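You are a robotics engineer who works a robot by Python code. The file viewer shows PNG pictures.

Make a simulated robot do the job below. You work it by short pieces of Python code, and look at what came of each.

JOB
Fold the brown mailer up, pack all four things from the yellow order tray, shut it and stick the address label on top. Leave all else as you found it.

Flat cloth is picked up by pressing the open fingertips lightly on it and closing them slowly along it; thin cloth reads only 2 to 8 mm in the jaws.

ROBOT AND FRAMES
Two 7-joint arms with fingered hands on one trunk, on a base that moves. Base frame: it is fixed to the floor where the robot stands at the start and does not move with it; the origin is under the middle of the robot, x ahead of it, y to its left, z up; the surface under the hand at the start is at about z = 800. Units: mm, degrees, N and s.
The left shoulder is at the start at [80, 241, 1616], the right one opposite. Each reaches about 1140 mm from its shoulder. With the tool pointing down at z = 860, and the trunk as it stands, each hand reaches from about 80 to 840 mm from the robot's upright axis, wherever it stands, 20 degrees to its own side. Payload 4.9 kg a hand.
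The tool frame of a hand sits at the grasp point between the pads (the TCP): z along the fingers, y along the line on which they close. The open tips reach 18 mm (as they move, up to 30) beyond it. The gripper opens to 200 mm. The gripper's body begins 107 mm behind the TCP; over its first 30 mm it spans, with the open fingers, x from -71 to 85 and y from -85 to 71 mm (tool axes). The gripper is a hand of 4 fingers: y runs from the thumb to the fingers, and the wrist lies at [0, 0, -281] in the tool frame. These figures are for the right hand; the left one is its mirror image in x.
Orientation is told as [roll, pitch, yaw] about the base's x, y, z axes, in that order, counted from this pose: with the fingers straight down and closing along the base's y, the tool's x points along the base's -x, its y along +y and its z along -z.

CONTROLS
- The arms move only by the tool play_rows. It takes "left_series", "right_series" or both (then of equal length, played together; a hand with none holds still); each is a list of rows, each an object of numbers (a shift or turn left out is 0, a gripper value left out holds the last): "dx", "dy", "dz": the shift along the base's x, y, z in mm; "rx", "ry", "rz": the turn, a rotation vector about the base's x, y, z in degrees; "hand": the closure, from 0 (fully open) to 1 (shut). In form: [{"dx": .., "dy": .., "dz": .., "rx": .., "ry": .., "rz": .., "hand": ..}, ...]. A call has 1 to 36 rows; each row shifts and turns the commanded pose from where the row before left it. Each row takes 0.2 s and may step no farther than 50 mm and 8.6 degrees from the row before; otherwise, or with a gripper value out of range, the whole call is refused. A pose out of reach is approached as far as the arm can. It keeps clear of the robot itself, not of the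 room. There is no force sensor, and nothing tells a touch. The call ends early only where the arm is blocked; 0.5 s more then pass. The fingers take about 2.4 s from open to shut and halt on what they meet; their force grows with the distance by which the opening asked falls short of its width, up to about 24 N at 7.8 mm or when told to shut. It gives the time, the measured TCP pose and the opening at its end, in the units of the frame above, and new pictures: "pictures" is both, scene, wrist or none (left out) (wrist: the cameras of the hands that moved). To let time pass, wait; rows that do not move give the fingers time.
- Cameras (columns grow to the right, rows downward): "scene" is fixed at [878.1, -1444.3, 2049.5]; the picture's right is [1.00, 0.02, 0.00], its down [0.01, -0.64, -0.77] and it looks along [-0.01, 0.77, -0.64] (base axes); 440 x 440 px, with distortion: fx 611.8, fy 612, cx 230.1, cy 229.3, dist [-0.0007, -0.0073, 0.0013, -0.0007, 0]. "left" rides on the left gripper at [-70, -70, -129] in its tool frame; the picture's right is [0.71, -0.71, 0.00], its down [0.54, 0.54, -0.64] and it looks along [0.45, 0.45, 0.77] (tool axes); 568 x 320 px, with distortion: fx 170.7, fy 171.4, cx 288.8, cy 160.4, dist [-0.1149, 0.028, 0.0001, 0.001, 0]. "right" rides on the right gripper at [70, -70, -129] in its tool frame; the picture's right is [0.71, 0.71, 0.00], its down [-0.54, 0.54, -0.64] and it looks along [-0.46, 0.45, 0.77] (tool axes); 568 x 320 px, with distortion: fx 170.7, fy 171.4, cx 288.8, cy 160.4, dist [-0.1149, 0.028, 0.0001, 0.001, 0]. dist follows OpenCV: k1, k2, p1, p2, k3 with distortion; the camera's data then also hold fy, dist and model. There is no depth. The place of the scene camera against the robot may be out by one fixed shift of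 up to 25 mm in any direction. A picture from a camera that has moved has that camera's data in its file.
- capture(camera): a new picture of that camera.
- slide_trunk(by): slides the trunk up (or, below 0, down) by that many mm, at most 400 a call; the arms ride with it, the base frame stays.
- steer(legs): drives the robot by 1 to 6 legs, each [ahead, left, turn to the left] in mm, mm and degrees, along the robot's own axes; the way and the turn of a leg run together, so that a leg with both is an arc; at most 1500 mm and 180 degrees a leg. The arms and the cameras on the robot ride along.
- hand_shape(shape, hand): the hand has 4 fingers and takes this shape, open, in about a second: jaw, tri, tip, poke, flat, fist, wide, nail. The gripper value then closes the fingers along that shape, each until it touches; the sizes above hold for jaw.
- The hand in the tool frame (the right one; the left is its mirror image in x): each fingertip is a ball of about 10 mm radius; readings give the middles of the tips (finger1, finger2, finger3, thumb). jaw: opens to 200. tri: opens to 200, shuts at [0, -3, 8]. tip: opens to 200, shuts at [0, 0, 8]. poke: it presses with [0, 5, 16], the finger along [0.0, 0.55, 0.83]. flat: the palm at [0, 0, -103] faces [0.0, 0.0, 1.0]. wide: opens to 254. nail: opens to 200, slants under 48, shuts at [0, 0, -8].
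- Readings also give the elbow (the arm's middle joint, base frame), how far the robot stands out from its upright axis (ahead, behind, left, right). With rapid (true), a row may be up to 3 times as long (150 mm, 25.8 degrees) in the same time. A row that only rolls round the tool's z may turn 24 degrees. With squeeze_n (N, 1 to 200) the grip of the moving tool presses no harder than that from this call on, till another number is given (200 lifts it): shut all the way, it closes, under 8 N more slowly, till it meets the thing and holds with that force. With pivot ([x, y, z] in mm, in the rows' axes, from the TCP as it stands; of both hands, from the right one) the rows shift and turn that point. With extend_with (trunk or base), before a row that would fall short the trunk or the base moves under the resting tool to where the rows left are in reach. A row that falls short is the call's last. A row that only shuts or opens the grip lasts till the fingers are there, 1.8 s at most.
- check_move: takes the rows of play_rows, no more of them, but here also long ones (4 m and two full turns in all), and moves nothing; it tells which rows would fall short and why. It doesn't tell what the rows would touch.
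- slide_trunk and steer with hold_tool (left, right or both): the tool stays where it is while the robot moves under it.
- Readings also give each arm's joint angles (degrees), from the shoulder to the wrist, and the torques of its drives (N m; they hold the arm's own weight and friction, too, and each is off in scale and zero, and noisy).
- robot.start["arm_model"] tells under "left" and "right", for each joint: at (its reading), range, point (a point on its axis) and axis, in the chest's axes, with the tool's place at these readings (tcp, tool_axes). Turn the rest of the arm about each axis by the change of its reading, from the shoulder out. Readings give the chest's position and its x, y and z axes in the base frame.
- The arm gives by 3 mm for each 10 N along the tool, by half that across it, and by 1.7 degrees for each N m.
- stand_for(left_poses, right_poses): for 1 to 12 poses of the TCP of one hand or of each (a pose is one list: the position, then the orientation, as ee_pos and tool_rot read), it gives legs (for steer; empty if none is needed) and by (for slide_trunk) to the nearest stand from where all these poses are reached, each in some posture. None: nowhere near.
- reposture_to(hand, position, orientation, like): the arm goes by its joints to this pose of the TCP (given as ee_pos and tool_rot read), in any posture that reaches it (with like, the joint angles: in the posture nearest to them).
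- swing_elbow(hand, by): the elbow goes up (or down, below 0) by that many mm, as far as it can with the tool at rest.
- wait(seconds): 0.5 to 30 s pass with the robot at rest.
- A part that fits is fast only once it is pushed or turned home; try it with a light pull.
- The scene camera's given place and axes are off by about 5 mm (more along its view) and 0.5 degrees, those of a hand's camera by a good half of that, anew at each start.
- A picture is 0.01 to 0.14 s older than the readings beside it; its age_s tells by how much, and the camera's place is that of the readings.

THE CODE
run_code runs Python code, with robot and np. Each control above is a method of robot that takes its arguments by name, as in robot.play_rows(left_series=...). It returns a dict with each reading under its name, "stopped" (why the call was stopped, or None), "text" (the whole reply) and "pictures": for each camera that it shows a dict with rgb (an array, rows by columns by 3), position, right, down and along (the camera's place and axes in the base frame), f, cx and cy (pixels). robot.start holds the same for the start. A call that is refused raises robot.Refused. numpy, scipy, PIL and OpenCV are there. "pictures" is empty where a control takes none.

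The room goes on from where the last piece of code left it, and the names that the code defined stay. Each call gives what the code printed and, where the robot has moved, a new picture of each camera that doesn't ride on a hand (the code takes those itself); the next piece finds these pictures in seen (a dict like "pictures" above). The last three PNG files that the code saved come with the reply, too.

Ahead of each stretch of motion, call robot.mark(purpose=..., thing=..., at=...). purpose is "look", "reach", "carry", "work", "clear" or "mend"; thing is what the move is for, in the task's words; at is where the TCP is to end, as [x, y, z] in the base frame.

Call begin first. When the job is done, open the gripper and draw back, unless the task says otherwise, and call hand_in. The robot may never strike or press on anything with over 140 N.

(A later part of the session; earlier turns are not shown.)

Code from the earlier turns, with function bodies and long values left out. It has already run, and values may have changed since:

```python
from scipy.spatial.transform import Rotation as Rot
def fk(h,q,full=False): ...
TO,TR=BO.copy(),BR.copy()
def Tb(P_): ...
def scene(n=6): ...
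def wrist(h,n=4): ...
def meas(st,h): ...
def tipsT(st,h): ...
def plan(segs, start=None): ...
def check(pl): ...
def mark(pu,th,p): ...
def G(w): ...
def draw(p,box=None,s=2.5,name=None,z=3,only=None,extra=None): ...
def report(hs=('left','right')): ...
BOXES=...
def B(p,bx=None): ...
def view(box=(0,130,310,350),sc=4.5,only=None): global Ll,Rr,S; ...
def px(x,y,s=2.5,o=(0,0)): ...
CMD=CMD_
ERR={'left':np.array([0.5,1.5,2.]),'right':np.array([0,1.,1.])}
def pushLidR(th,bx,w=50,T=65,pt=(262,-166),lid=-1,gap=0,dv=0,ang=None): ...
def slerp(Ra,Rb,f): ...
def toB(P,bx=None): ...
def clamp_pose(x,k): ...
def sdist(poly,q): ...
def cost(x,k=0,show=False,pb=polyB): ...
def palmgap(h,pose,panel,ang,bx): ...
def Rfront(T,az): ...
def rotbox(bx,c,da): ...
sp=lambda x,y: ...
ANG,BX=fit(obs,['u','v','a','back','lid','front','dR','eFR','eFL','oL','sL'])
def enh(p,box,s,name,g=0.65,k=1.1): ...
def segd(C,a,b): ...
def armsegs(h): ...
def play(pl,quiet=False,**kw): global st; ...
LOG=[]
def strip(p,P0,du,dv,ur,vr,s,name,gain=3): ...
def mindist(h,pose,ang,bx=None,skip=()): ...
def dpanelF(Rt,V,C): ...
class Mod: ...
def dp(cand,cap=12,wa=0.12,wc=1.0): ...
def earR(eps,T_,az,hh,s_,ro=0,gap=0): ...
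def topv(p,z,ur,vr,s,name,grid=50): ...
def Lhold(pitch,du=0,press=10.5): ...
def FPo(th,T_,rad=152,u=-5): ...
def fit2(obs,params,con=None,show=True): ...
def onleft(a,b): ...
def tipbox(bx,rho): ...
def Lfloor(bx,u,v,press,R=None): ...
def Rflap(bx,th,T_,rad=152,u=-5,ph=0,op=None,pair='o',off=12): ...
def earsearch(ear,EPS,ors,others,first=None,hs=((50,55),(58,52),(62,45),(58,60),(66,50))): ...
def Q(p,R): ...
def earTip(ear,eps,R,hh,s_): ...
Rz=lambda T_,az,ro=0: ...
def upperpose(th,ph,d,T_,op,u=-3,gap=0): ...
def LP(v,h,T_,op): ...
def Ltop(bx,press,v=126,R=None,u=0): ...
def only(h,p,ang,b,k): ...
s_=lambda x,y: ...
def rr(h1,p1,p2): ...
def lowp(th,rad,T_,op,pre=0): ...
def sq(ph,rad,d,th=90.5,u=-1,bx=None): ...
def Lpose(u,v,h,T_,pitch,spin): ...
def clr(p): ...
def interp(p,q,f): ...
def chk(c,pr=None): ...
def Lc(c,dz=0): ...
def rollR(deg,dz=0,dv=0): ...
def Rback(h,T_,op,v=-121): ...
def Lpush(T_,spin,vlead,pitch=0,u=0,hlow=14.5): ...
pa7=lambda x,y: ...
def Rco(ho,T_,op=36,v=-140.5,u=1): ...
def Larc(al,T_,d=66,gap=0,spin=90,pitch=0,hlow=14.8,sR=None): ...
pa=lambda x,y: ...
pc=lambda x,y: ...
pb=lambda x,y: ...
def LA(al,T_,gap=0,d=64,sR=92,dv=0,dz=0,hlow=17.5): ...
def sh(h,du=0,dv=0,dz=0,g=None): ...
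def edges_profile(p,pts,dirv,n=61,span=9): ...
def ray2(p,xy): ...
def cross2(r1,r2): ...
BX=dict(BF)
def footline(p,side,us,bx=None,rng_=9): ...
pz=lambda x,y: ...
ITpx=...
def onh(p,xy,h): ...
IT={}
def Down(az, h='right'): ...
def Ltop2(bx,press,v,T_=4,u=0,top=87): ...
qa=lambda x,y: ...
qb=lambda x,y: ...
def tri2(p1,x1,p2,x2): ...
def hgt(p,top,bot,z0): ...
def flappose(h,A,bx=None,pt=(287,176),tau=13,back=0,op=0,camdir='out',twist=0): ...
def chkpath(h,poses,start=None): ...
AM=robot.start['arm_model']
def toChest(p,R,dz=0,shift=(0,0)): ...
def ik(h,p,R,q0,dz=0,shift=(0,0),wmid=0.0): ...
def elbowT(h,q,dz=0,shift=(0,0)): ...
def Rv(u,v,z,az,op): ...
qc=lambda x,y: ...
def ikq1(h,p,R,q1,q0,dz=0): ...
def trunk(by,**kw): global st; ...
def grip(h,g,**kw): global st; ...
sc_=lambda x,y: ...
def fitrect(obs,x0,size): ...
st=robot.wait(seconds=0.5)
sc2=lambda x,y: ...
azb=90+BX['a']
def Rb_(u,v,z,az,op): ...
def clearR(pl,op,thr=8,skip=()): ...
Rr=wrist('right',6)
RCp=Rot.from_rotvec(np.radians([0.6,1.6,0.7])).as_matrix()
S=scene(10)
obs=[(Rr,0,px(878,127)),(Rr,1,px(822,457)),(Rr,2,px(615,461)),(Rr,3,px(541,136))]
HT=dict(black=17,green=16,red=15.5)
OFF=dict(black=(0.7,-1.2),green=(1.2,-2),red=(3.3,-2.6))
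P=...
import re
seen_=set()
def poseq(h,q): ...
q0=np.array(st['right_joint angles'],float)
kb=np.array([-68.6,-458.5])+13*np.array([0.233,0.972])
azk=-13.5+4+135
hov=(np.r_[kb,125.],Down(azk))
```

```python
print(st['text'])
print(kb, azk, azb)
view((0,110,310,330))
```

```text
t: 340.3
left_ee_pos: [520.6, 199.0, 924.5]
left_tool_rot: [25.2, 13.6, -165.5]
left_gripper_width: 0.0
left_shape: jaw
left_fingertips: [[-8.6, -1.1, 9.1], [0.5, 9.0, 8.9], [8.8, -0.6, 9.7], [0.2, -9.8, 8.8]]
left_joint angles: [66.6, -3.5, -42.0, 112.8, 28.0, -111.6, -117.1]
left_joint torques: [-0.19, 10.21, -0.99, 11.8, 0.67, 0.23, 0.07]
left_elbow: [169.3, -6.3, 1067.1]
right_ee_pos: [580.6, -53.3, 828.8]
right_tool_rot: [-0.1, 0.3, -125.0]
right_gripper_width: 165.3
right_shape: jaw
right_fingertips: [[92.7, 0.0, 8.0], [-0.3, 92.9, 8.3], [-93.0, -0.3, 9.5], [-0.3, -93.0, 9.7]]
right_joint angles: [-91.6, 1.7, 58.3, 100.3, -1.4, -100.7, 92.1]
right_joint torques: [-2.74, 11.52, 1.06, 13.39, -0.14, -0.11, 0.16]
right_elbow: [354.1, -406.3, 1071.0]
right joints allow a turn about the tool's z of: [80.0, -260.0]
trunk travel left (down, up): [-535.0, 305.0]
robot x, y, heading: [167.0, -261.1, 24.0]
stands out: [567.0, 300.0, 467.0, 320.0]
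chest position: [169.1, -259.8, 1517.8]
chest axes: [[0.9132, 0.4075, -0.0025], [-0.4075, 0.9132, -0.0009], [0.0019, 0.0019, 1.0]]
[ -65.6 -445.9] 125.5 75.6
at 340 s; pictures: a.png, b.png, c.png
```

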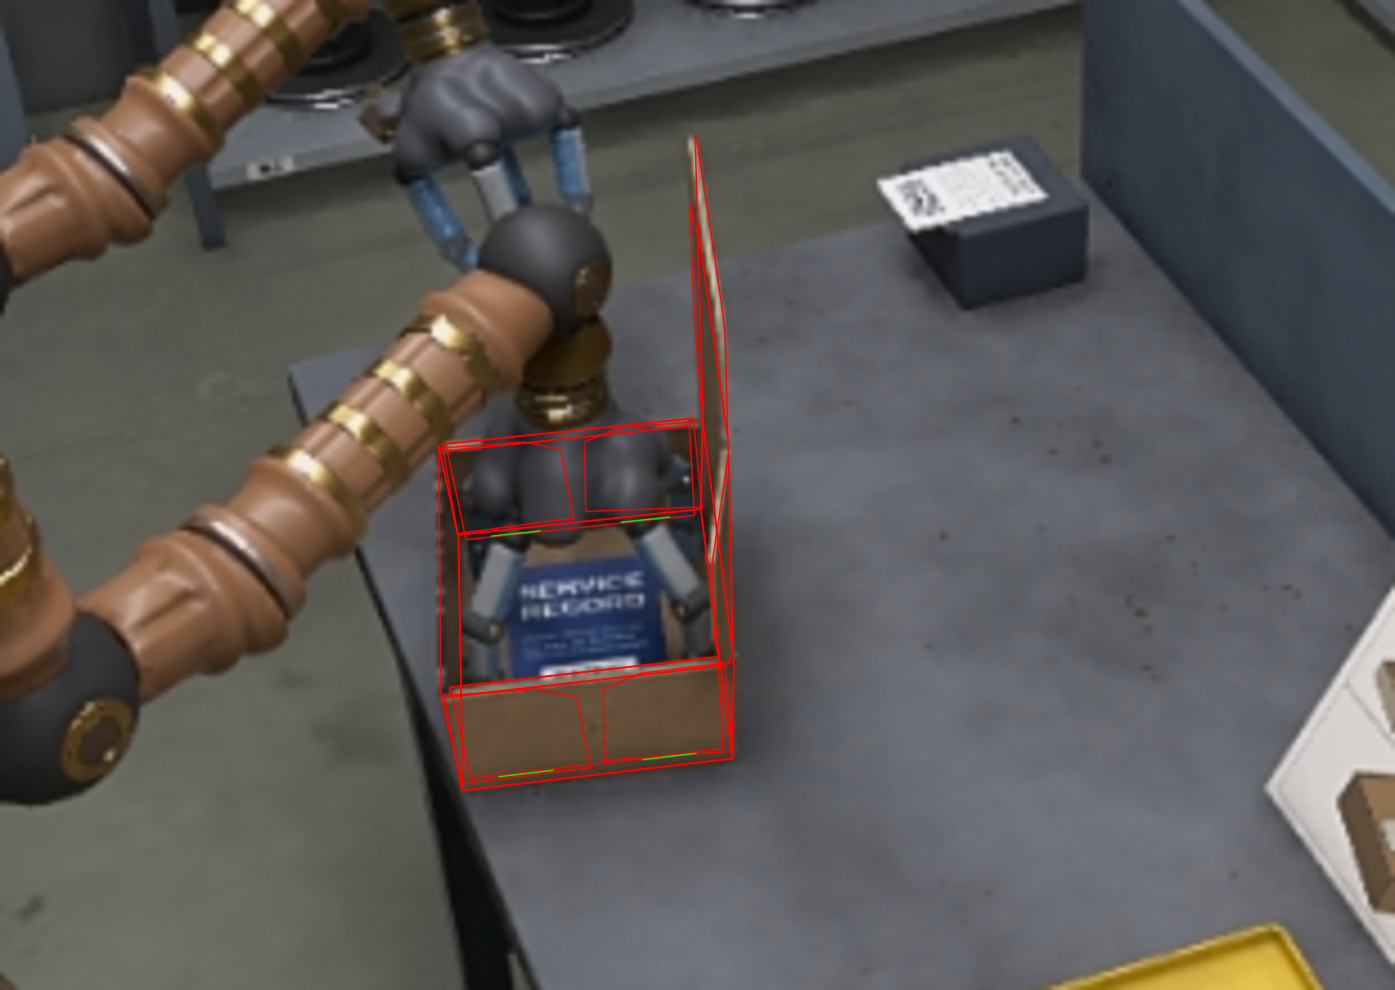

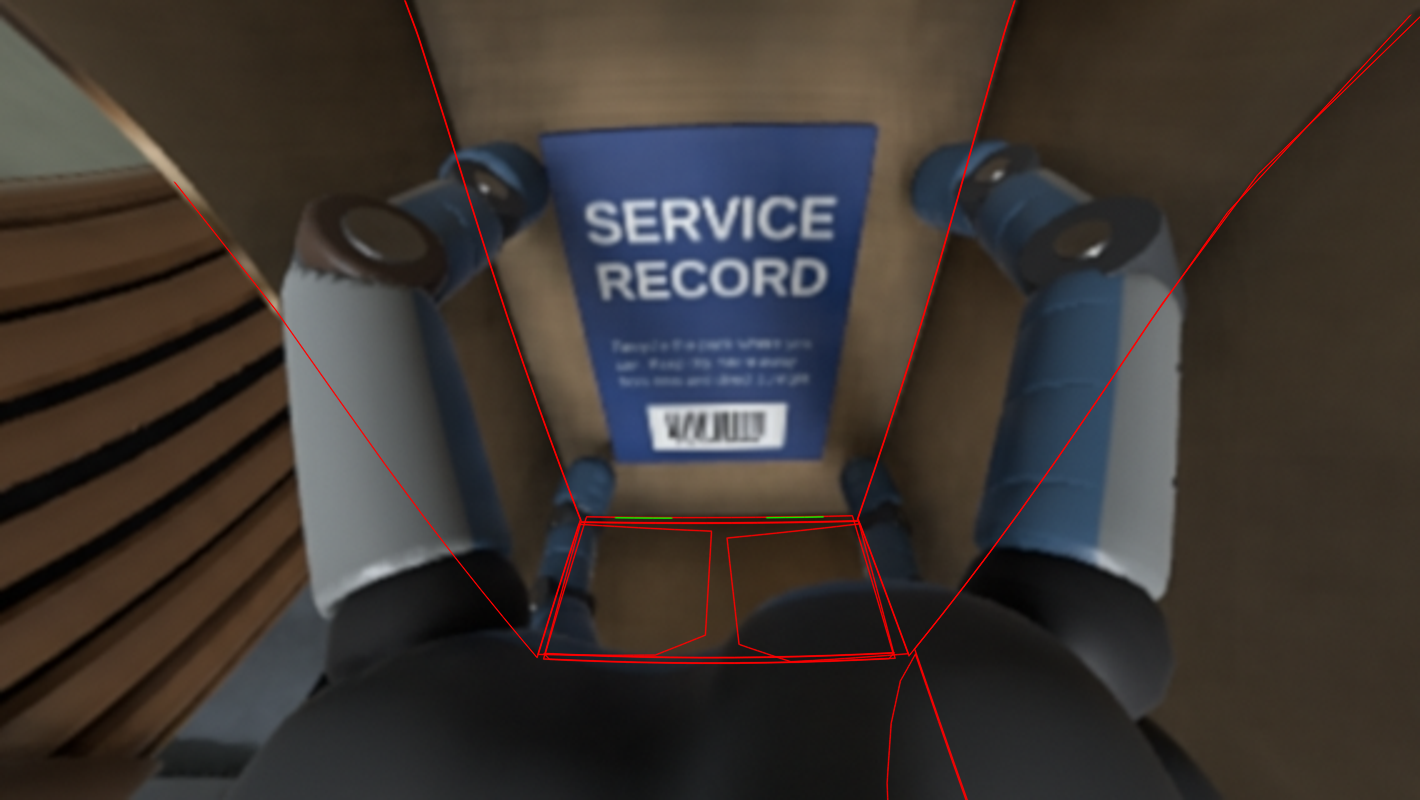

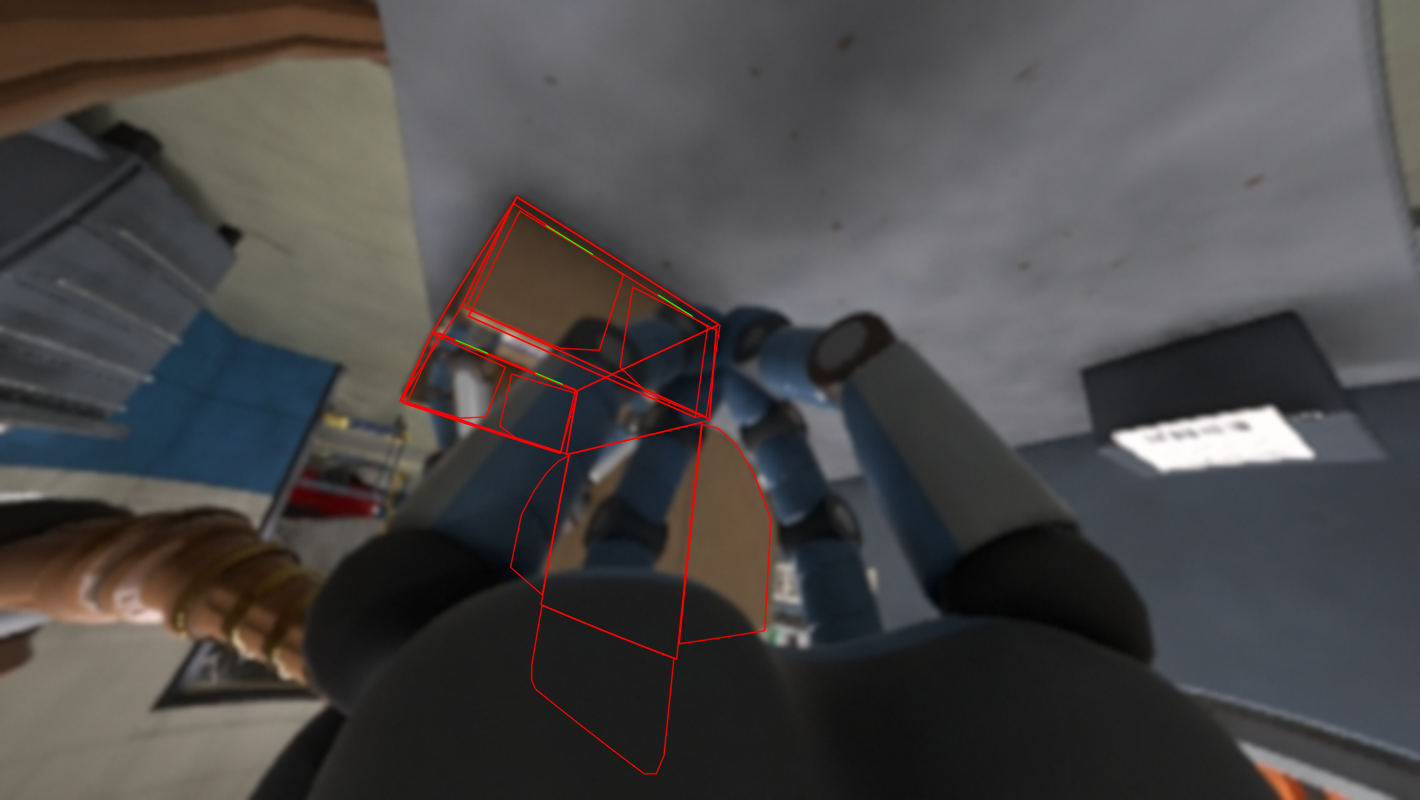

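```python
q0=np.array(st['right_joint angles'])
print(AM['right']['range'])
Pup=Rb_(-25,-3,135,azb,140)
qa,e=ik('right',Pup[0],Pup[1],q0); print(np.round(qa),e)
for zt in (100,115,130):
    Pt=Rv(kb[0],kb[1],zt,azk,110)
    qb,e=ik('right',Pt[0],Pt[1],np.array([28,7,-6,107,1,-113,-12.])); print(zt,np.round(qb),e)
Pt=Rv(kb[0],kb[1],115,azk,110)
qb,e=ik('right',Pt[0],Pt[1],np.array([28,7,-6,107,1,-113,-12.]))
for f in np.linspace(0,1,13):
    q=qa*(1-f)+qb*f; p,R=poseq('right',q)
    print(round(f,2),np.round(toB(p)),np.round(p),np.round(np.degrees(np.arccos(np.clip(-R[2,2],-1,1))),1),mindist('right',(p,R,G(130)),ANG,BX),np.round(elbowT('right',q)))
```

```text
[[-107.0, 107.0], [-66.0, 124.0], [-147.0, 147.0], [2.0, 147.0], [-164.0, 164.0], [-115.0, 115.0], [-172.0, 172.0]]
[-107.   18.   84.  112.  -19. -115.   74.] 7.935197650858226
100 [  28.    7.   -6.  103.    1. -112.  -13.] 0.0003396795625494457
115 [  28.    8.   -6.  105.    1. -114.  -13.] 0.000271833611015934
130 [  73.   14.  -59.  106.   13. -115.   -1.] 0.08678095637007746
0.0 [-20.   1. 140.] [-152.   13.  140.] 2.2 (38.2, 'f20', 'lid') [-519. -106.  295.]
0.08 [ 25. -13. 151.] [-112.  -11.  151.] 1.3 (-8.9, 'f20', 'lid') [-490. -110.  295.]
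0.17 [ 67. -34. 160.] [-77. -42. 160.] 1.9 (-27.3, 'body', 'tuck') [-464. -119.  294.]
0.25 [105. -62. 167.] [-47. -79. 167.] 2.8 (-47.7, 'wrist', 'tuck') [-441. -134.  293.]
0.33 [138. -96. 171.] [ -23. -120.  171.] 3.4 (-28.7, 'wrist', 'tuck') [-422. -152.  292.]
0.42 [ 166. -135.  172.] [  -7. -164.  172.] 3.8 (-15.2, 'body', 'tuck') [-407. -172.  291.]
0.5 [ 186. -176.  171.] [   3. -210.  171.] 3.9 (-10.5, 'th0', 'dR') [-398. -194.  290.]
0.58 [ 200. -220.  168.] [   6. -255.  168.] 3.7 (12.2, 'th0', 'dR') [-393. -216.  289.]
0.67 [ 208. -264.  162.] [   2. -300.  162.] 3.1 (50.5, 'th0', 'dR') [-393. -238.  287.]
0.75 [ 209. -308.  154.] [  -8. -342.  154.] 2.3 (74.3, 'cam', 'dR') [-397. -258.  285.]
0.83 [ 203. -349.  144.] [ -23. -381.  144.] 1.3 (91.5, 'cam', 'dR') [-405. -275.  284.]
0.92 [ 193. -388.  133.] [ -43. -416.  133.] 0.4 (94.7, 'f2tip', 'tray') [-415. -290.  282.]
1.0 [ 178. -422.  120.] [ -66. -446.  120.] 1.7 (80.6, 'f2tip', 'tray') [-427. -301.  280.]
at 340 s; pictures: none, as the robot has not moved
```

```python
print(BOXES)
pl=plan([dict(right=Rb_(2,-3,70,azb,160),v=30),dict(right=Rb_(-5,-3,116,azb,150),v=30),dict(right=Rb_(-28,-50,120,azb,130),v=40),dict(right=Rb_(-30,-230,120,azb+15,110),v=48),dict(right=Rv(kb[0]-20,kb[1]+30,100,azk,110),v=48),dict(right=Rv(kb[0],kb[1],70,azk,110),v=40),dict(right=Rv(kb[0],kb[1],22,azk,110),v=40)])
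for i,p in enumerate(pl['right']):
    q=(p[0]-ERR['right'],RCp.T@p[1],p[2]); print(i,np.round(toB(q[0])),round(200*(1-p[2])),mindist('right',q,ANG,BX))
check(pl)
```

```text
{'table': ([-254, -1200, -30], [420, 410, 0]), 'board': ([420, -1200, 0], [440, 410, 300]), 'disp': ([253, 263, 0], [355, 370, 72]), 'label': ([228, 280, 68], [335, 352, 74]), 'sign': ([220, -700, 0], [420, -305, 330]), 'tray': ([-174, -745, 0], [165, -405, 19]), 'black': ([-125, -497, 0], [-15, -415, 17]), 'green': ([-172, -630, 0], [-85, -532, 17])}
0 [ 3. -3. 49.] 164 (9.6, 'f1tip', 'back')
1 [ 2. -3. 70.] 160 (13.7, 'f1tip', 'back')
2 [-1. -3. 93.] 155 (14.1, 'f3tip', 'front')
3 [ -5.  -3. 116.] 150 (22.9, 'f3tip', 'front')
4 [-17. -27. 118.] 140 (19.9, 'f3tip', 'front')
5 [-28. -50. 120.] 130 (18.8, 'f3tip', 'front')
6 [-29. -95. 120.] 125 (18.4, 'thtip', 'front')
7 [ -29. -140.  120.] 120 (18.2, 'thtip', 'front')
8 [ -30. -185.  120.] 115 (17.0, 'f1tip', 'sR')
9 [ -30. -230.  120.] 110 (40.0, 'f1tip', 'oR')
10 [   0. -258.  117.] 110 (35.1, 'f10', 'dR')
11 [  31. -286.  113.] 110 (12.4, 'f10', 'dR')
12 [  61. -314.  110.] 110 (22.9, 'f10', 'dR')
13 [  91. -342.  107.] 110 (52.3, 'f10', 'dR')
14 [ 121. -370.  103.] 110 (65.8, 'f3tip', 'tray')
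15 [ 152. -398.  100.] 110 (62.5, 'f2tip', 'tray')
16 [ 165. -410.   85.] 110 (47.5, 'f2tip', 'tray')
17 [ 179. -422.   70.] 110 (32.5, 'f2tip', 'tray')
18 [ 179. -422.   46.] 110 (8.5, 'f2tip', 'tray')
19 [ 179. -422.   22.] 110 (-10.5, 'f2tip', 'tray')
right 20 rows: every row is in reach
right fingertips at the last pose, as now bent (base frame): [[801.0, -346.0, 817.0], [915.0, -412.0, 813.0], [850.0, -526.0, 811.0], [736.0, -460.0, 814.0]]
at 340 s; pictures: scene
```

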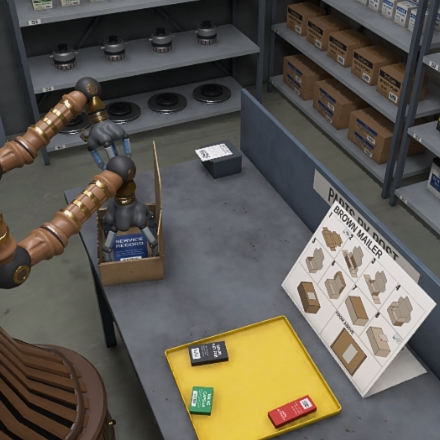

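```python
pl=plan([dict(right=Rb_(1,-3,70,azb,160),v=25),dict(right=Rb_(-5,-3,116,azb,150),v=25),dict(right=Rb_(-26,-50,122,azb,130),v=40),dict(right=Rb_(-28,-235,122,azb+15,110),v=47),dict(right=Rb_(10,-305,118,azb+27,110),v=45),dict(right=Rv(kb[0]-15,kb[1]+22,95,azk,110),v=45),dict(right=Rv(kb[0],kb[1],60,azk,110),v=25)])
print(min(mindist('right',(p[0]-ERR['right'],RCp.T@p[1],p[2]),ANG,BX) for p in pl['right']))
clearR(pl,140,thr=8)
mark('reach','black box from the order tray',[kb[0],kb[1],60])
play(pl)
print(st['right_joint angles'])
print([np.round(t,1) for t in tipsT(st,'right')])
Rr=wrist('right',3); enh(Rr,(0,0,568,320),2.5,'b.png')
```

```text
(10.1, 'f1tip', 'back')
left pos [-79.2 257.2 125. ] err [ 2.6 -1.6 -1.8] rot [-0.3  0.3 -0.2] w 0.0 F [-0.3  0.4  0.5] 
   q [66.7, -3.6, -42.0, 112.8, 27.9, -111.5, -117.2] tips [[-8.6, -1.1, 9.1], [0.5, 9.0, 8.9], [8.8, -0.6, 9.7], [0.2, -9.8, 8.8]]
right pos [ -64.6 -446.6   59.6] err [ 1.6 -0.7 -5.7] rot [ 1.2 -1.3 -0.4] w 110.0 F [-0.3  0.1 -2.7] 
   q [-93.3, -46.8, 74.2, 99.9, 46.4, -85.0, 30.1] tips [[65.1, -0.5, 7.3], [-0.3, 65.2, 7.5], [-64.6, 0.5, 9.0], [-1.2, -64.3, 8.5]]
[-93.3, -46.8, 74.2, 99.9, 46.4, -85.0, 30.1]
[array([ -54.8, -382.1,   54.2]), array([  -0.3, -457. ,   51.4]), array([ -74.4, -510.2,   48.7]), array([-128.3, -437.3,   51.7])]
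at 345 s; pictures: scene, b.png
```

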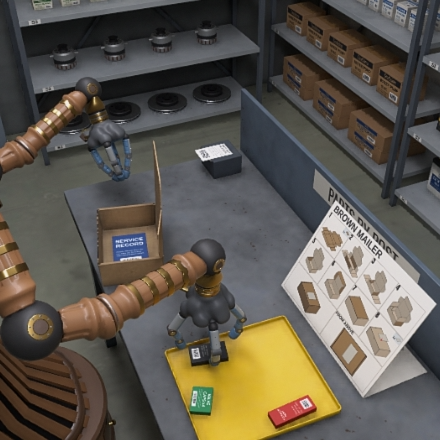

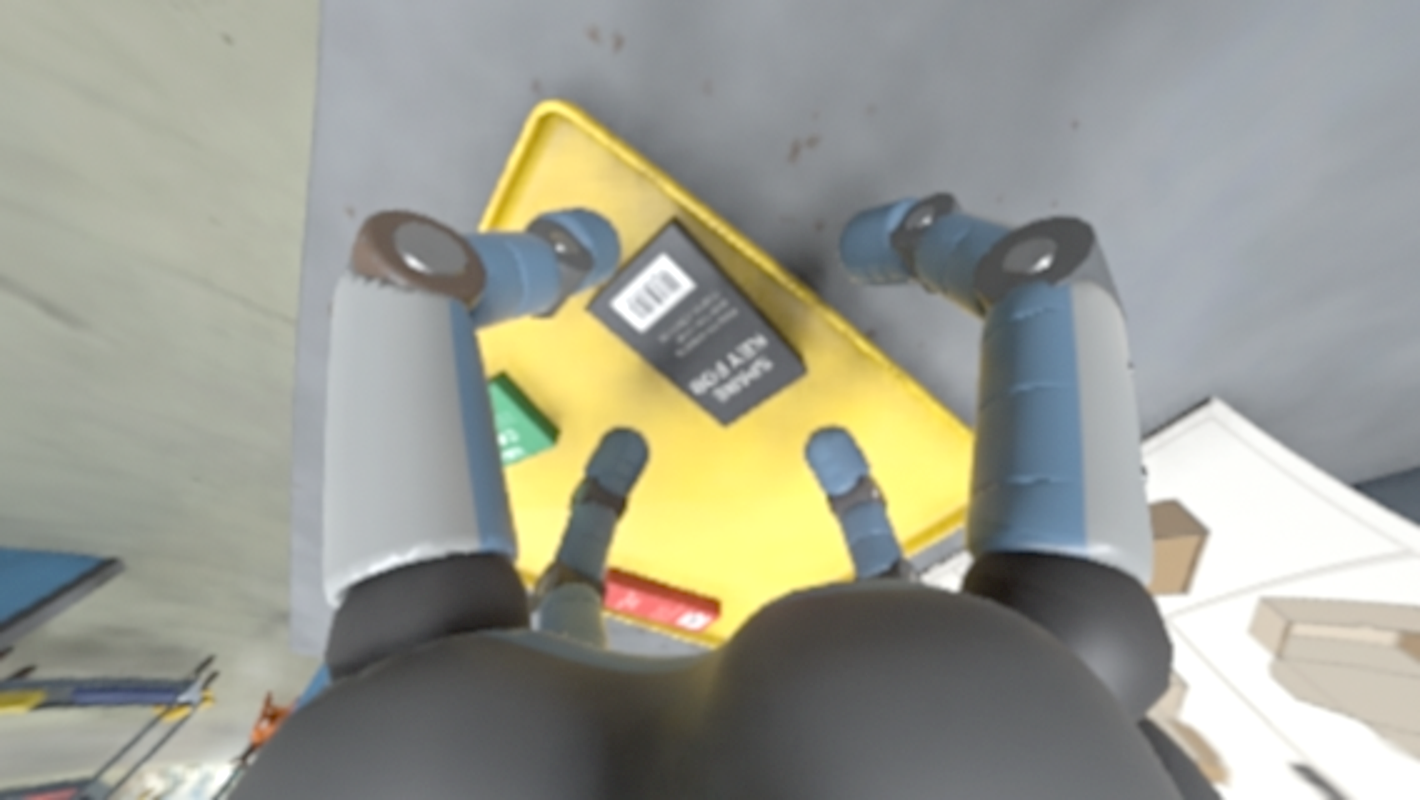

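```python
enh(Rr,(215,60,355,190),9,'b.png')
for h_ in (14,16):
    c=[onh(Rr,px(x,y,2.5,(0,0)),h_) for x,y in [(675,217),(806,368),(724,425),(586,305)]]
    c=np.array(c); print(h_,np.round(c,1),np.round(c.mean(0),1),[round(float(np.linalg.norm(c[i]-c[(i+1)%4])),1) for i in range(4)], np.degrees(np.arctan2(*(c[1]-c[0]+c[2]-c[3])[1::-1])))
print([np.round(onh(Rr,px(x,y,2.5,(0,0)),15),1) for x,y in [(600,135),(700,213),(800,290),(900,370)]])
```

```text
14 [[-108.7 -418.3   14. ]
 [ -18.1 -442.    14. ]
 [ -29.7 -495.3   14. ]
 [-121.4 -473.    14. ]] [ -69.5 -457.2   14. ] [93.7, 54.5, 94.4, 56.2] -14.127133981218066
16 [[-108.9 -417.8   16. ]
 [ -19.2 -441.2   16. ]
 [ -30.7 -493.9   16. ]
 [-121.5 -471.9   16. ]] [ -70.1 -456.2   16. ] [92.6, 53.9, 93.3, 55.5] -14.127133981218044
[array([-146.7, -408.6,   15. ]), array([-101.6, -411.2,   15. ]), array([ -48.2, -412.8,   15. ]), array([  21.3, -414.8,   15. ])]
at 345 s; pictures: b.png
```

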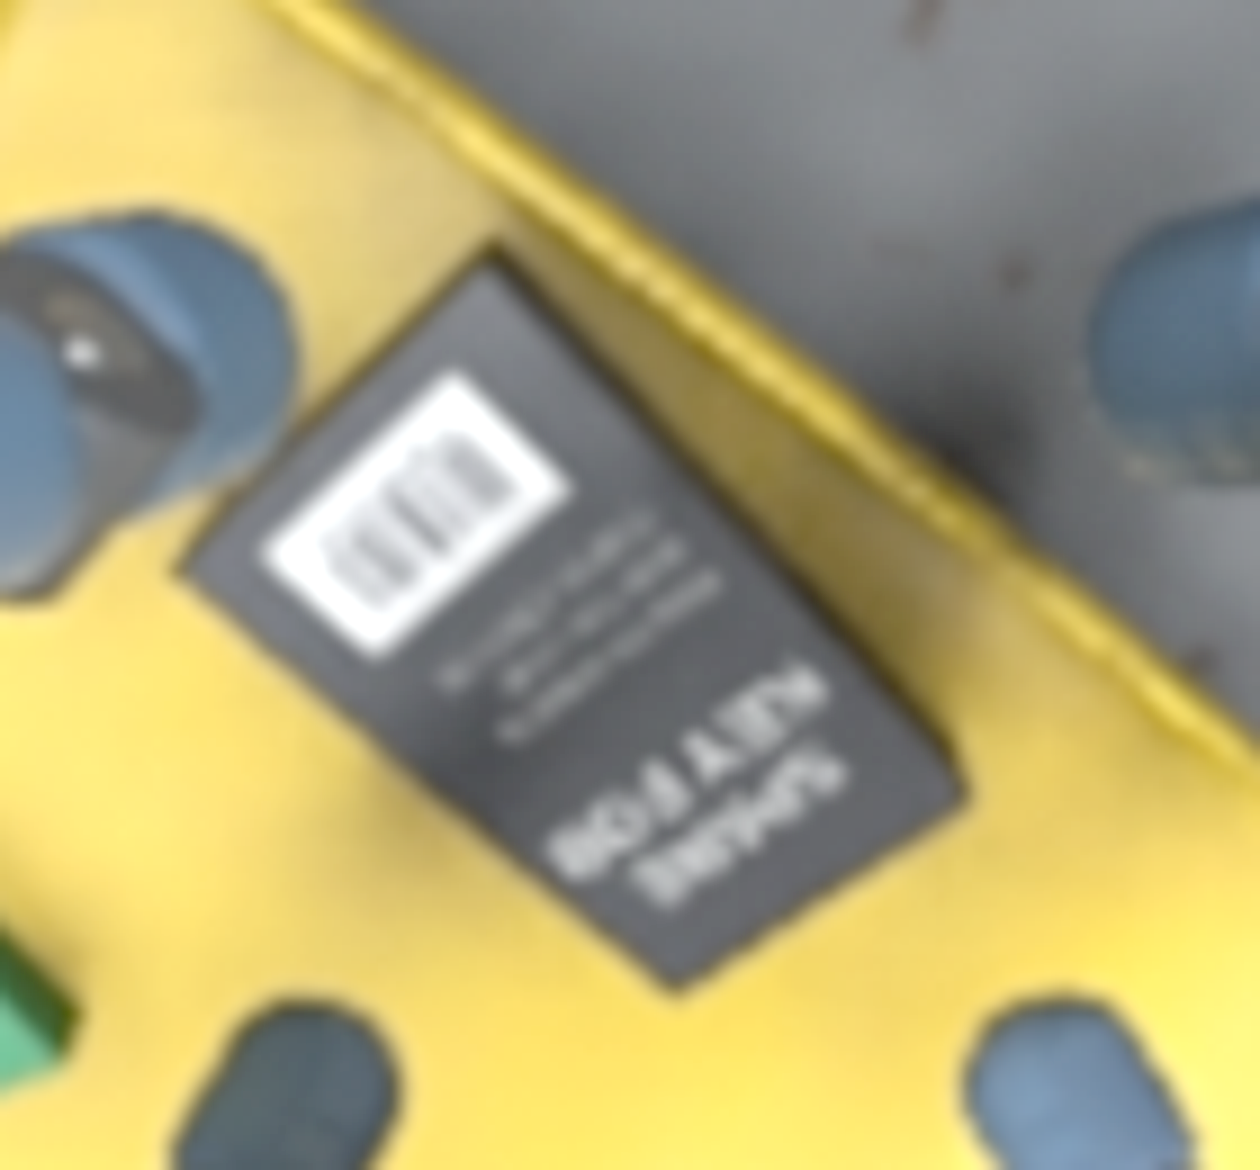

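```python
def rot(a,b,c): return Rot.from_rotvec(np.radians([a,b,c])).as_matrix()
ERRbox=np.array([-0.6,0,5.3]); RCbox=RCp.copy()
ERR['right']=np.array([-1.6,0.7,5.7]); RCp=rot(-2.4,1.75,0.4)
kb=np.array([-66.3,-445.4])
mark('reach','black box from the order tray',[kb[0],kb[1],22])
pl=plan([dict(right=Rv(kb[0],kb[1],30,azk,110),v=16),dict(right=Rv(kb[0],kb[1],22.0,azk,110),v=8)])
play(pl,quiet=True); report(('right',))
print([np.round(t,1) for t in tipsT(st,'right')])
Rr=wrist('right',3); enh(Rr,(170,40,400,220),5.5,'b.png')
```

```text
right pos [ -64.1 -445.3   22.8] err [ 3.8 -0.6 -4.9] rot [ 0.9 -1.6 -0.6] w 109.9 F [-1.2  0.4 -6.2] 
   q [-94.4, -44.9, 71.9, 96.5, 41.4, -82.7, 31.6] tips [[65.1, -0.5, 7.3], [0.0, 63.0, 7.5], [-64.6, 0.5, 9.0], [-1.2, -64.3, 8.5]]
[array([ -53.6, -381.3,   13.8]), array([  -2.1, -456.2,   15.4]), array([ -74.6, -509.3,   15.5]), array([-127.7, -435.8,   14.2])]
at 346 s; pictures: scene, b.png
```

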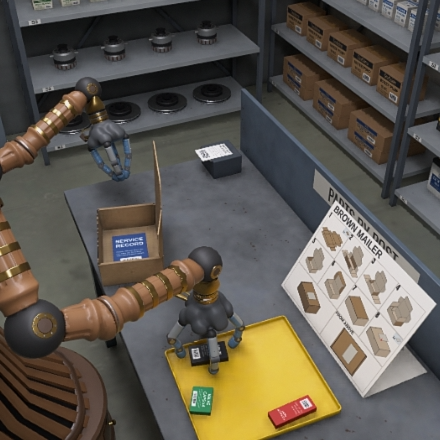

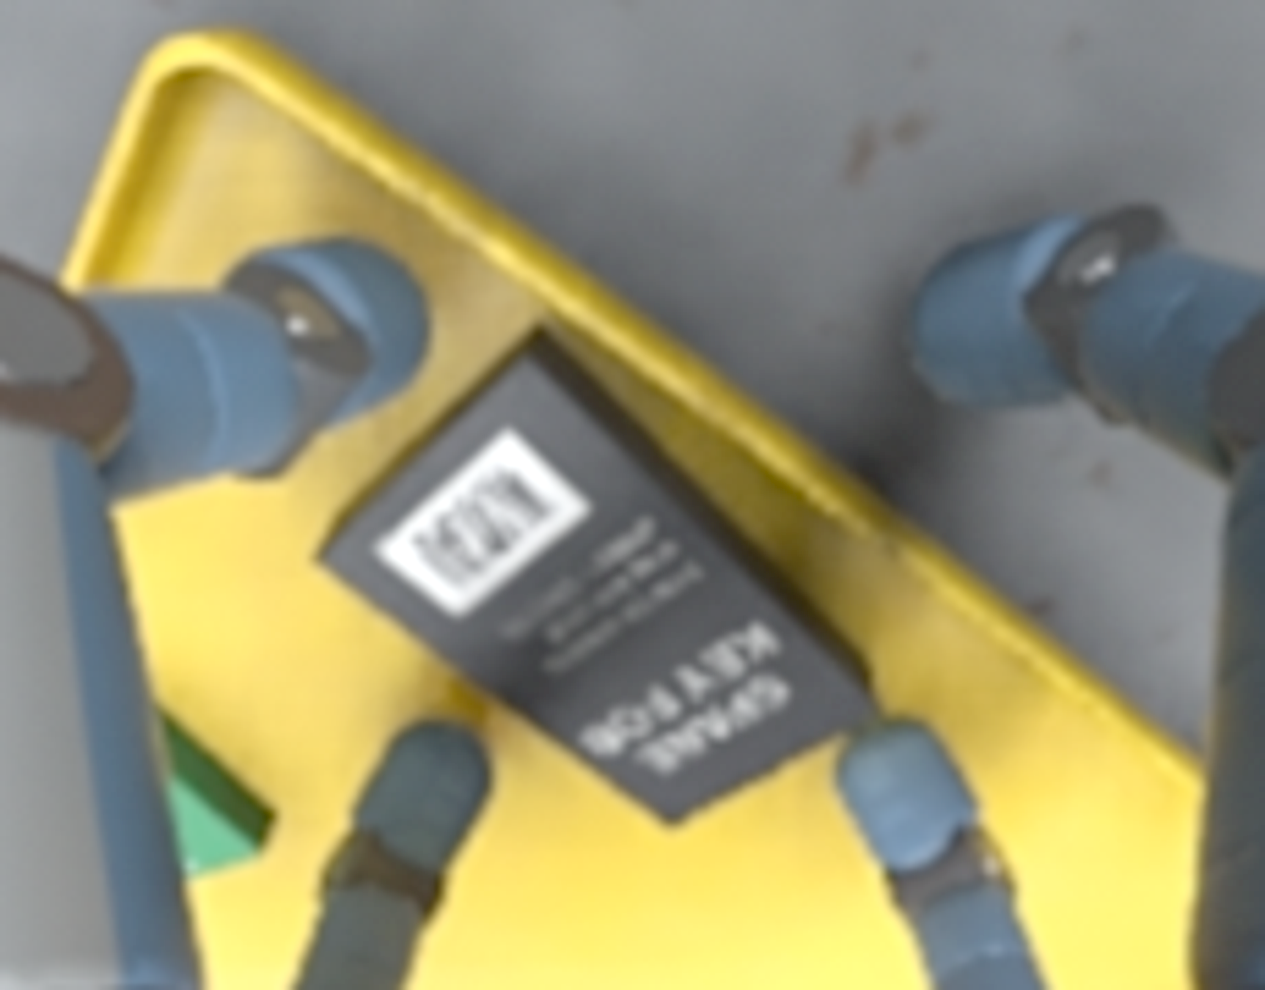

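```python
mark('carry','black box from the order tray',[kb[0],kb[1],60])
p0=CMD['right'][0].copy(); R0=CMD['right'][1]
seq=[((-0.8,0,1.0),94),((-1.0,0,1.0),86),((-1.0,0,1.1),86),((-1,0,4),86),((-1,0,14),86),((-1,0,28),86),((-1,0,38),86)]
pl={'right':[[p0+np.array(d),R0,G(o)] for d,o in seq]}
play(pl,quiet=True,squeeze_n=12); report(('right',))
print([np.round(t,1) for t in tipsT(st,'right')])
Rr=wrist('right',3); enh(Rr,(170,40,400,220),5.5,'b.png')
```

```text
right pos [ -66.2 -445.    60.7] err [ 2.7 -0.3 -5. ] rot [ 1.  -1.3 -0.5] w 87.5 F [-0.5  0.4 -1.8] 
   q [-94.0, -47.0, 73.1, 101.3, 43.4, -86.6, 33.3] tips [[44.5, 0.6, 5.7], [1.1, 53.9, 8.5], [-49.3, -0.9, 7.8], [0.4, -55.6, 8.3]]
[array([ -58.2, -401.4,   53.9]), array([ -12.9, -453.2,   52. ]), array([ -75.4, -493.6,   54.1]), array([-121. , -435.5,   52.6])]
at 348 s; pictures: scene, b.png
```

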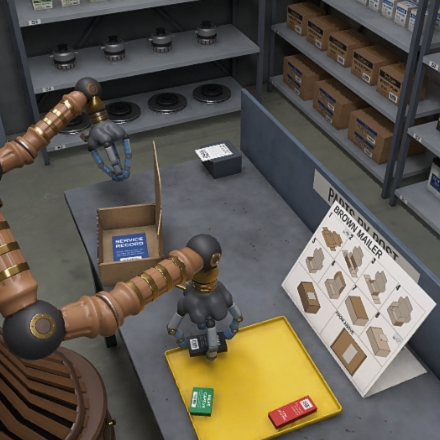

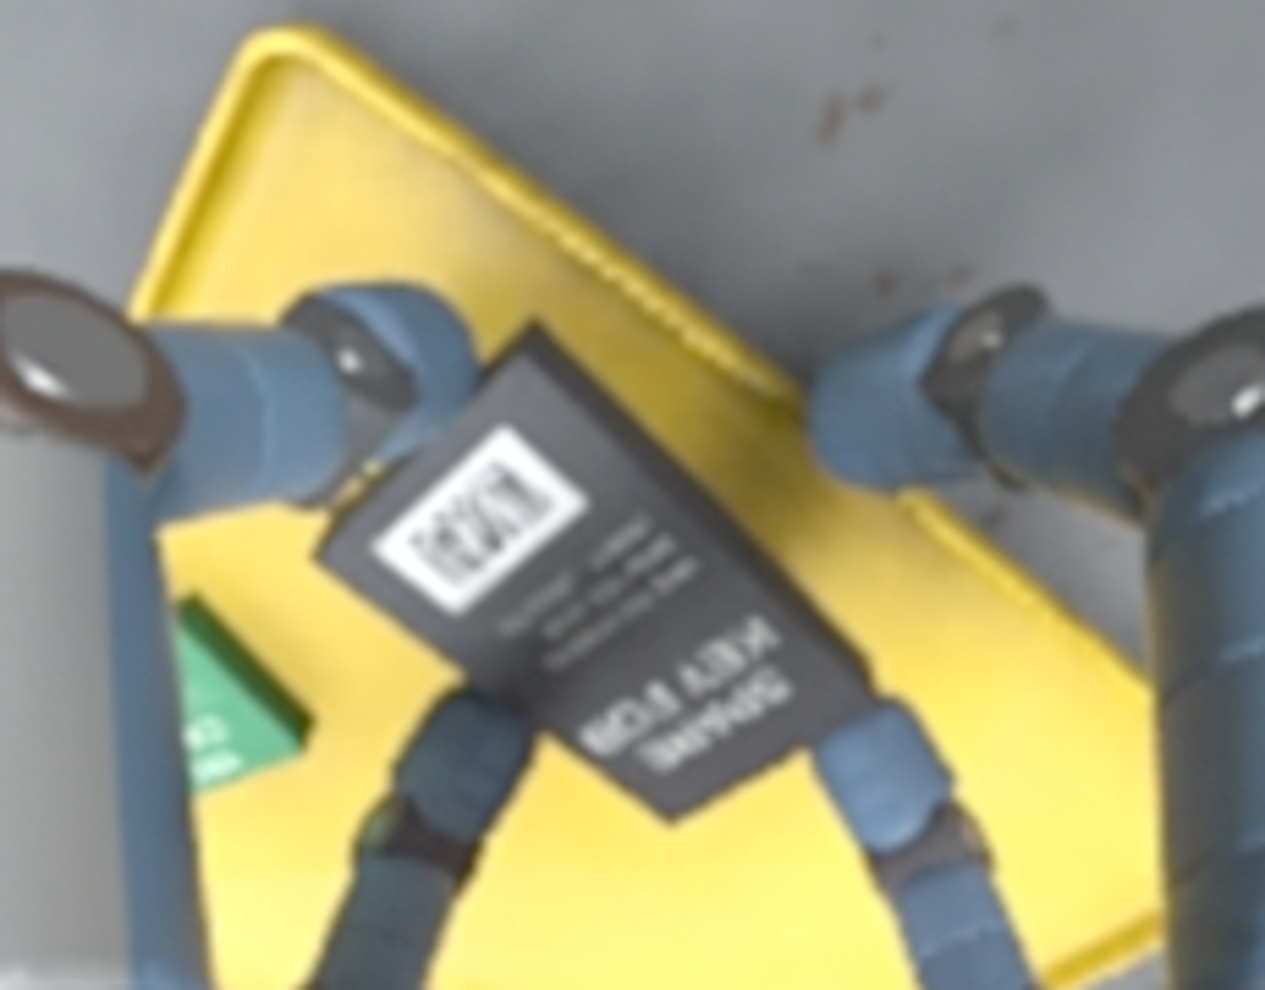

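```python
def keepg(P): return (P[0],P[1],CMD['right'][2])
def atbox():
    global RCp
    ERR['right']=ERRbox.copy(); RCp=RCbox.copy()
P1=keepg(Rv(kb[0]-20,kb[1]+25,98,azk,86))
atbox()
segs=[dict(right=P1,v=30),dict(right=keepg(Rb_(10,-305,122,azb+27,86)),v=42),dict(right=keepg(Rb_(-26,-235,126,azb+15,86)),v=42),dict(right=keepg(Rb_(-24,-40,126,azb,86)),v=44),dict(right=keepg(Rb_(-6,25,120,azb,86)),v=35),dict(right=keepg(Rb_(3,45,92,azb,86)),v=30),dict(right=keepg(Rb_(4,46,48,azb,86)),v=24)]
pl=plan(segs)
for i,p in enumerate(pl['right']):
    q=(p[0]-ERR['right'],RCp.T@p[1],G(92)); print(i,np.round(toB(q[0])),mindist('right',q,ANG,BX),rr(0,(*meas(st,'left'),CMD['left'][2]),q))
print(mindist('right',(Rb_(4,46,31,azb,0)[0]-ERR['right'],Down(azb),G(106)),ANG,BX,skip=['floor','table','base','bottom']))
check(pl)
```

```text
0 [ 163. -412.   79.] (41.6, 'thtip', 'tray') (538.1, 'f20', 'cam')
1 [ 151. -402.   98.] (60.6, 'thtip', 'tray') (527.2, 'f20', 'cam')
2 [ 123. -383.  103.] (66.0, 'f2tip', 'tray') (500.4, 'f20', 'cam')
3 [  95. -363.  108.] (72.1, 'f3tip', 'tray') (474.9, 'f20', 'cam')
4 [  66. -344.  113.] (53.7, 'f10', 'dR') (450.9, 'f20', 'cam')
5 [  38. -324.  117.] (41.5, 'f10', 'dR') (428.3, 'f20', 'cam')
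6 [  10. -305.  122.] (42.6, 'f10', 'dR') (407.5, 'f20', 'cam')
7 [  -8. -270.  124.] (42.8, 'f10', 'dR') (369.3, 'f20', 'cam')
8 [ -26. -235.  126.] (53.9, 'f1tip', 'oR') (332.6, 'f20', 'cam')
9 [ -26. -196.  126.] (27.6, 'f1tip', 'sR') (292.9, 'f20', 'cam')
10 [ -25. -157.  126.] (22.8, 'thtip', 'sR') (253.6, 'f20', 'cam')
11 [ -25. -118.  126.] (29.2, 'thtip', 'front') (215.0, 'f20', 'cam')
12 [-24. -79. 126.] (22.9, 'f3tip', 'sR') (177.2, 'f20', 'cam')
13 [-24. -40. 126.] (31.7, 'f3tip', 'front') (140.7, 'f20', 'cam')
14 [-15.  -7. 123.] (35.3, 'f3tip', 'front') (110.3, 'f20', 'cam')
15 [ -6.  25. 120.] (30.2, 'f10', 'lid') (82.0, 'f20', 'cam')
16 [ -2.  35. 106.] (24.9, 'f10', 'lid') (67.1, 'f20', 'cam')
17 [ 3. 45. 92.] (19.7, 'f10', 'lid') (53.4, 'f20', 'cam')
18 [ 4. 46. 70.] (16.2, 'th1', 'iL') (46.8, 'f20', 'cam')
19 [ 4. 46. 48.] (7.9, 'th1', 'iL') (46.5, 'f20', 'cam')
(1.3, 'th0', 'iL')
right 20 rows: every row is in reach
right fingertips at the last pose, as now bent (base frame): [[599.0, 32.0, 842.0], [618.0, -35.0, 840.0], [544.0, -44.0, 841.0], [527.0, 27.0, 840.0]]
at 348 s; pictures: scene
```

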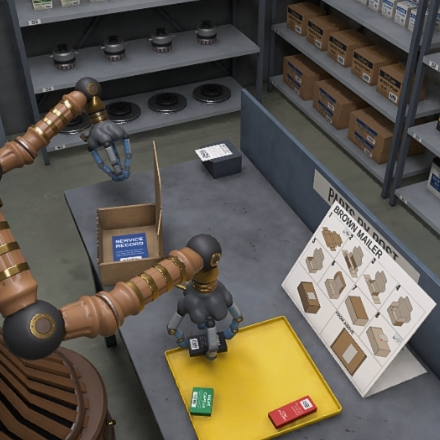

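```python
for u in (2,5,8):
    print(u,[ (k,only('right',(np.r_[B([u,42,0])[:2],31],Down(azb),G(106)),ANG,BX,[k])[:2]) for k in ('front','back','lid','iL')])
segs[-2]=dict(right=keepg(Rb_(3,40,92,azb,86)),v=30); segs[-1]=dict(right=keepg(Rb_(5,42,42,azb,86)),v=20)
pl=plan(segs)
mark('carry','black box from the order tray',np.r_[B([5,42,0])[:2],42])
play(pl,quiet=True); report(('right',))
print(toB(meas(st,'right')[0]),[np.round(toB(t),1) for t in tipsT(st,'right')])
Rr=wrist('right',3); draw(Rr,name='b.png',z=1.5)
```

```text
2 [('front', (16.0, 'f30')), ('back', (15.8, 'f10')), ('lid', (15.9, 'f10')), ('iL', (5.3, 'th0'))]
5 [('front', (19.0, 'f30')), ('back', (12.8, 'f10')), ('lid', (12.9, 'f10')), ('iL', (5.3, 'th0'))]
8 [('front', (22.0, 'f30')), ('back', (9.8, 'f10')), ('lid', (9.9, 'f10')), ('iL', (5.3, 'th0'))]
right pos [-117.2   47.1   41.1] err [ 1.6  0.2 -6.2] rot [-0.7 -1.8 -0.4] w 88.7 F [ 0.2 -0.1  0.3] 
   q [-85.2, 8.8, 53.2, 96.6, -7.3, -101.5, 89.6] tips [[43.5, -0.8, 5.4], [1.0, 54.0, 7.0], [-49.3, -0.9, 7.8], [-0.3, -55.1, 8.3]]
[ 5.9 42.4 41.1] [array([36. , 73.9, 35.8]), array([45. ,  5.1, 34.3]), array([-29.4,   8. ,  33.2]), array([-33.4,  81. ,  32.6])]
at 354 s; pictures: scene, b.png
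```

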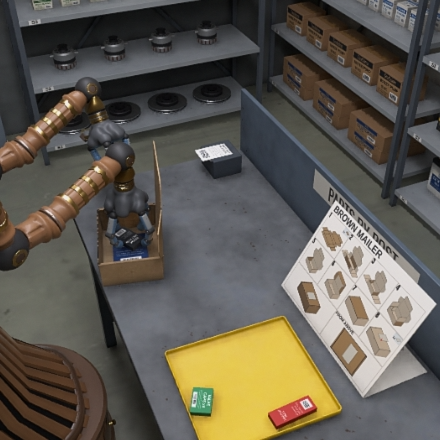

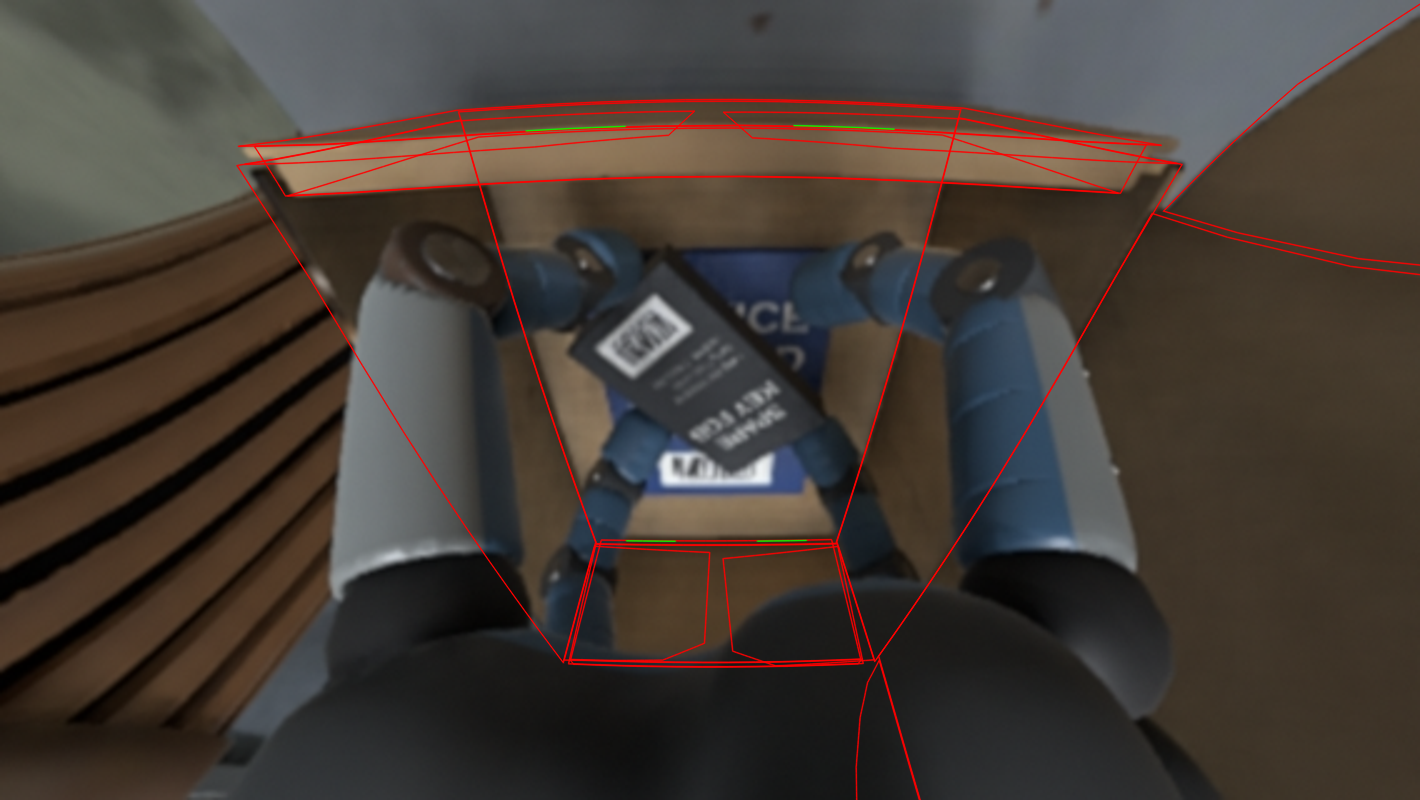

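```python
mark('carry','black box from the order tray',np.r_[B([6,42,0])[:2],30])
p0=CMD['right'][0].copy(); R0=CMD['right'][1]
seq=[(-7,86),(-11,86),(-11.1,96),(-11,108),(-10.9,108)]
pl={'right':[[p0+np.array([0,0,d]),R0,G(o)] for d,o in seq]}
play(pl,quiet=True); report(('right',))
print(toB(meas(st,'right')[0]),[np.round(toB(t),1) for t in tipsT(st,'right')])
Rr=wrist('right',3); enh(Rr,(170,40,400,220),5.5,'b.png')
S=scene(4); enh(S,(150,310,350,440),6,'a.png')
```

```text
right pos [-115.2   46.4   31.8] err [ 3.6 -0.5 -4.6] rot [-0.7 -1.8 -0.4] w 107.6 F [-0.  -0.3  1.1] 
   q [-85.0, 8.7, 53.1, 95.2, -7.1, -100.0, 89.7] tips [[63.4, 0.4, 8.7], [0.8, 63.0, 7.8], [-64.1, 0.5, 7.4], [-0.2, -64.5, 7.3]]
[ 8.  42.2 31.8] [array([53. , 87. , 23.2]), array([53.3, -1.6, 24.2]), array([-36.7,  -3.6,  24.3]), array([-37.9,  87.5,  24.3])]
at 356 s; pictures: scene, b.png, a.png
```

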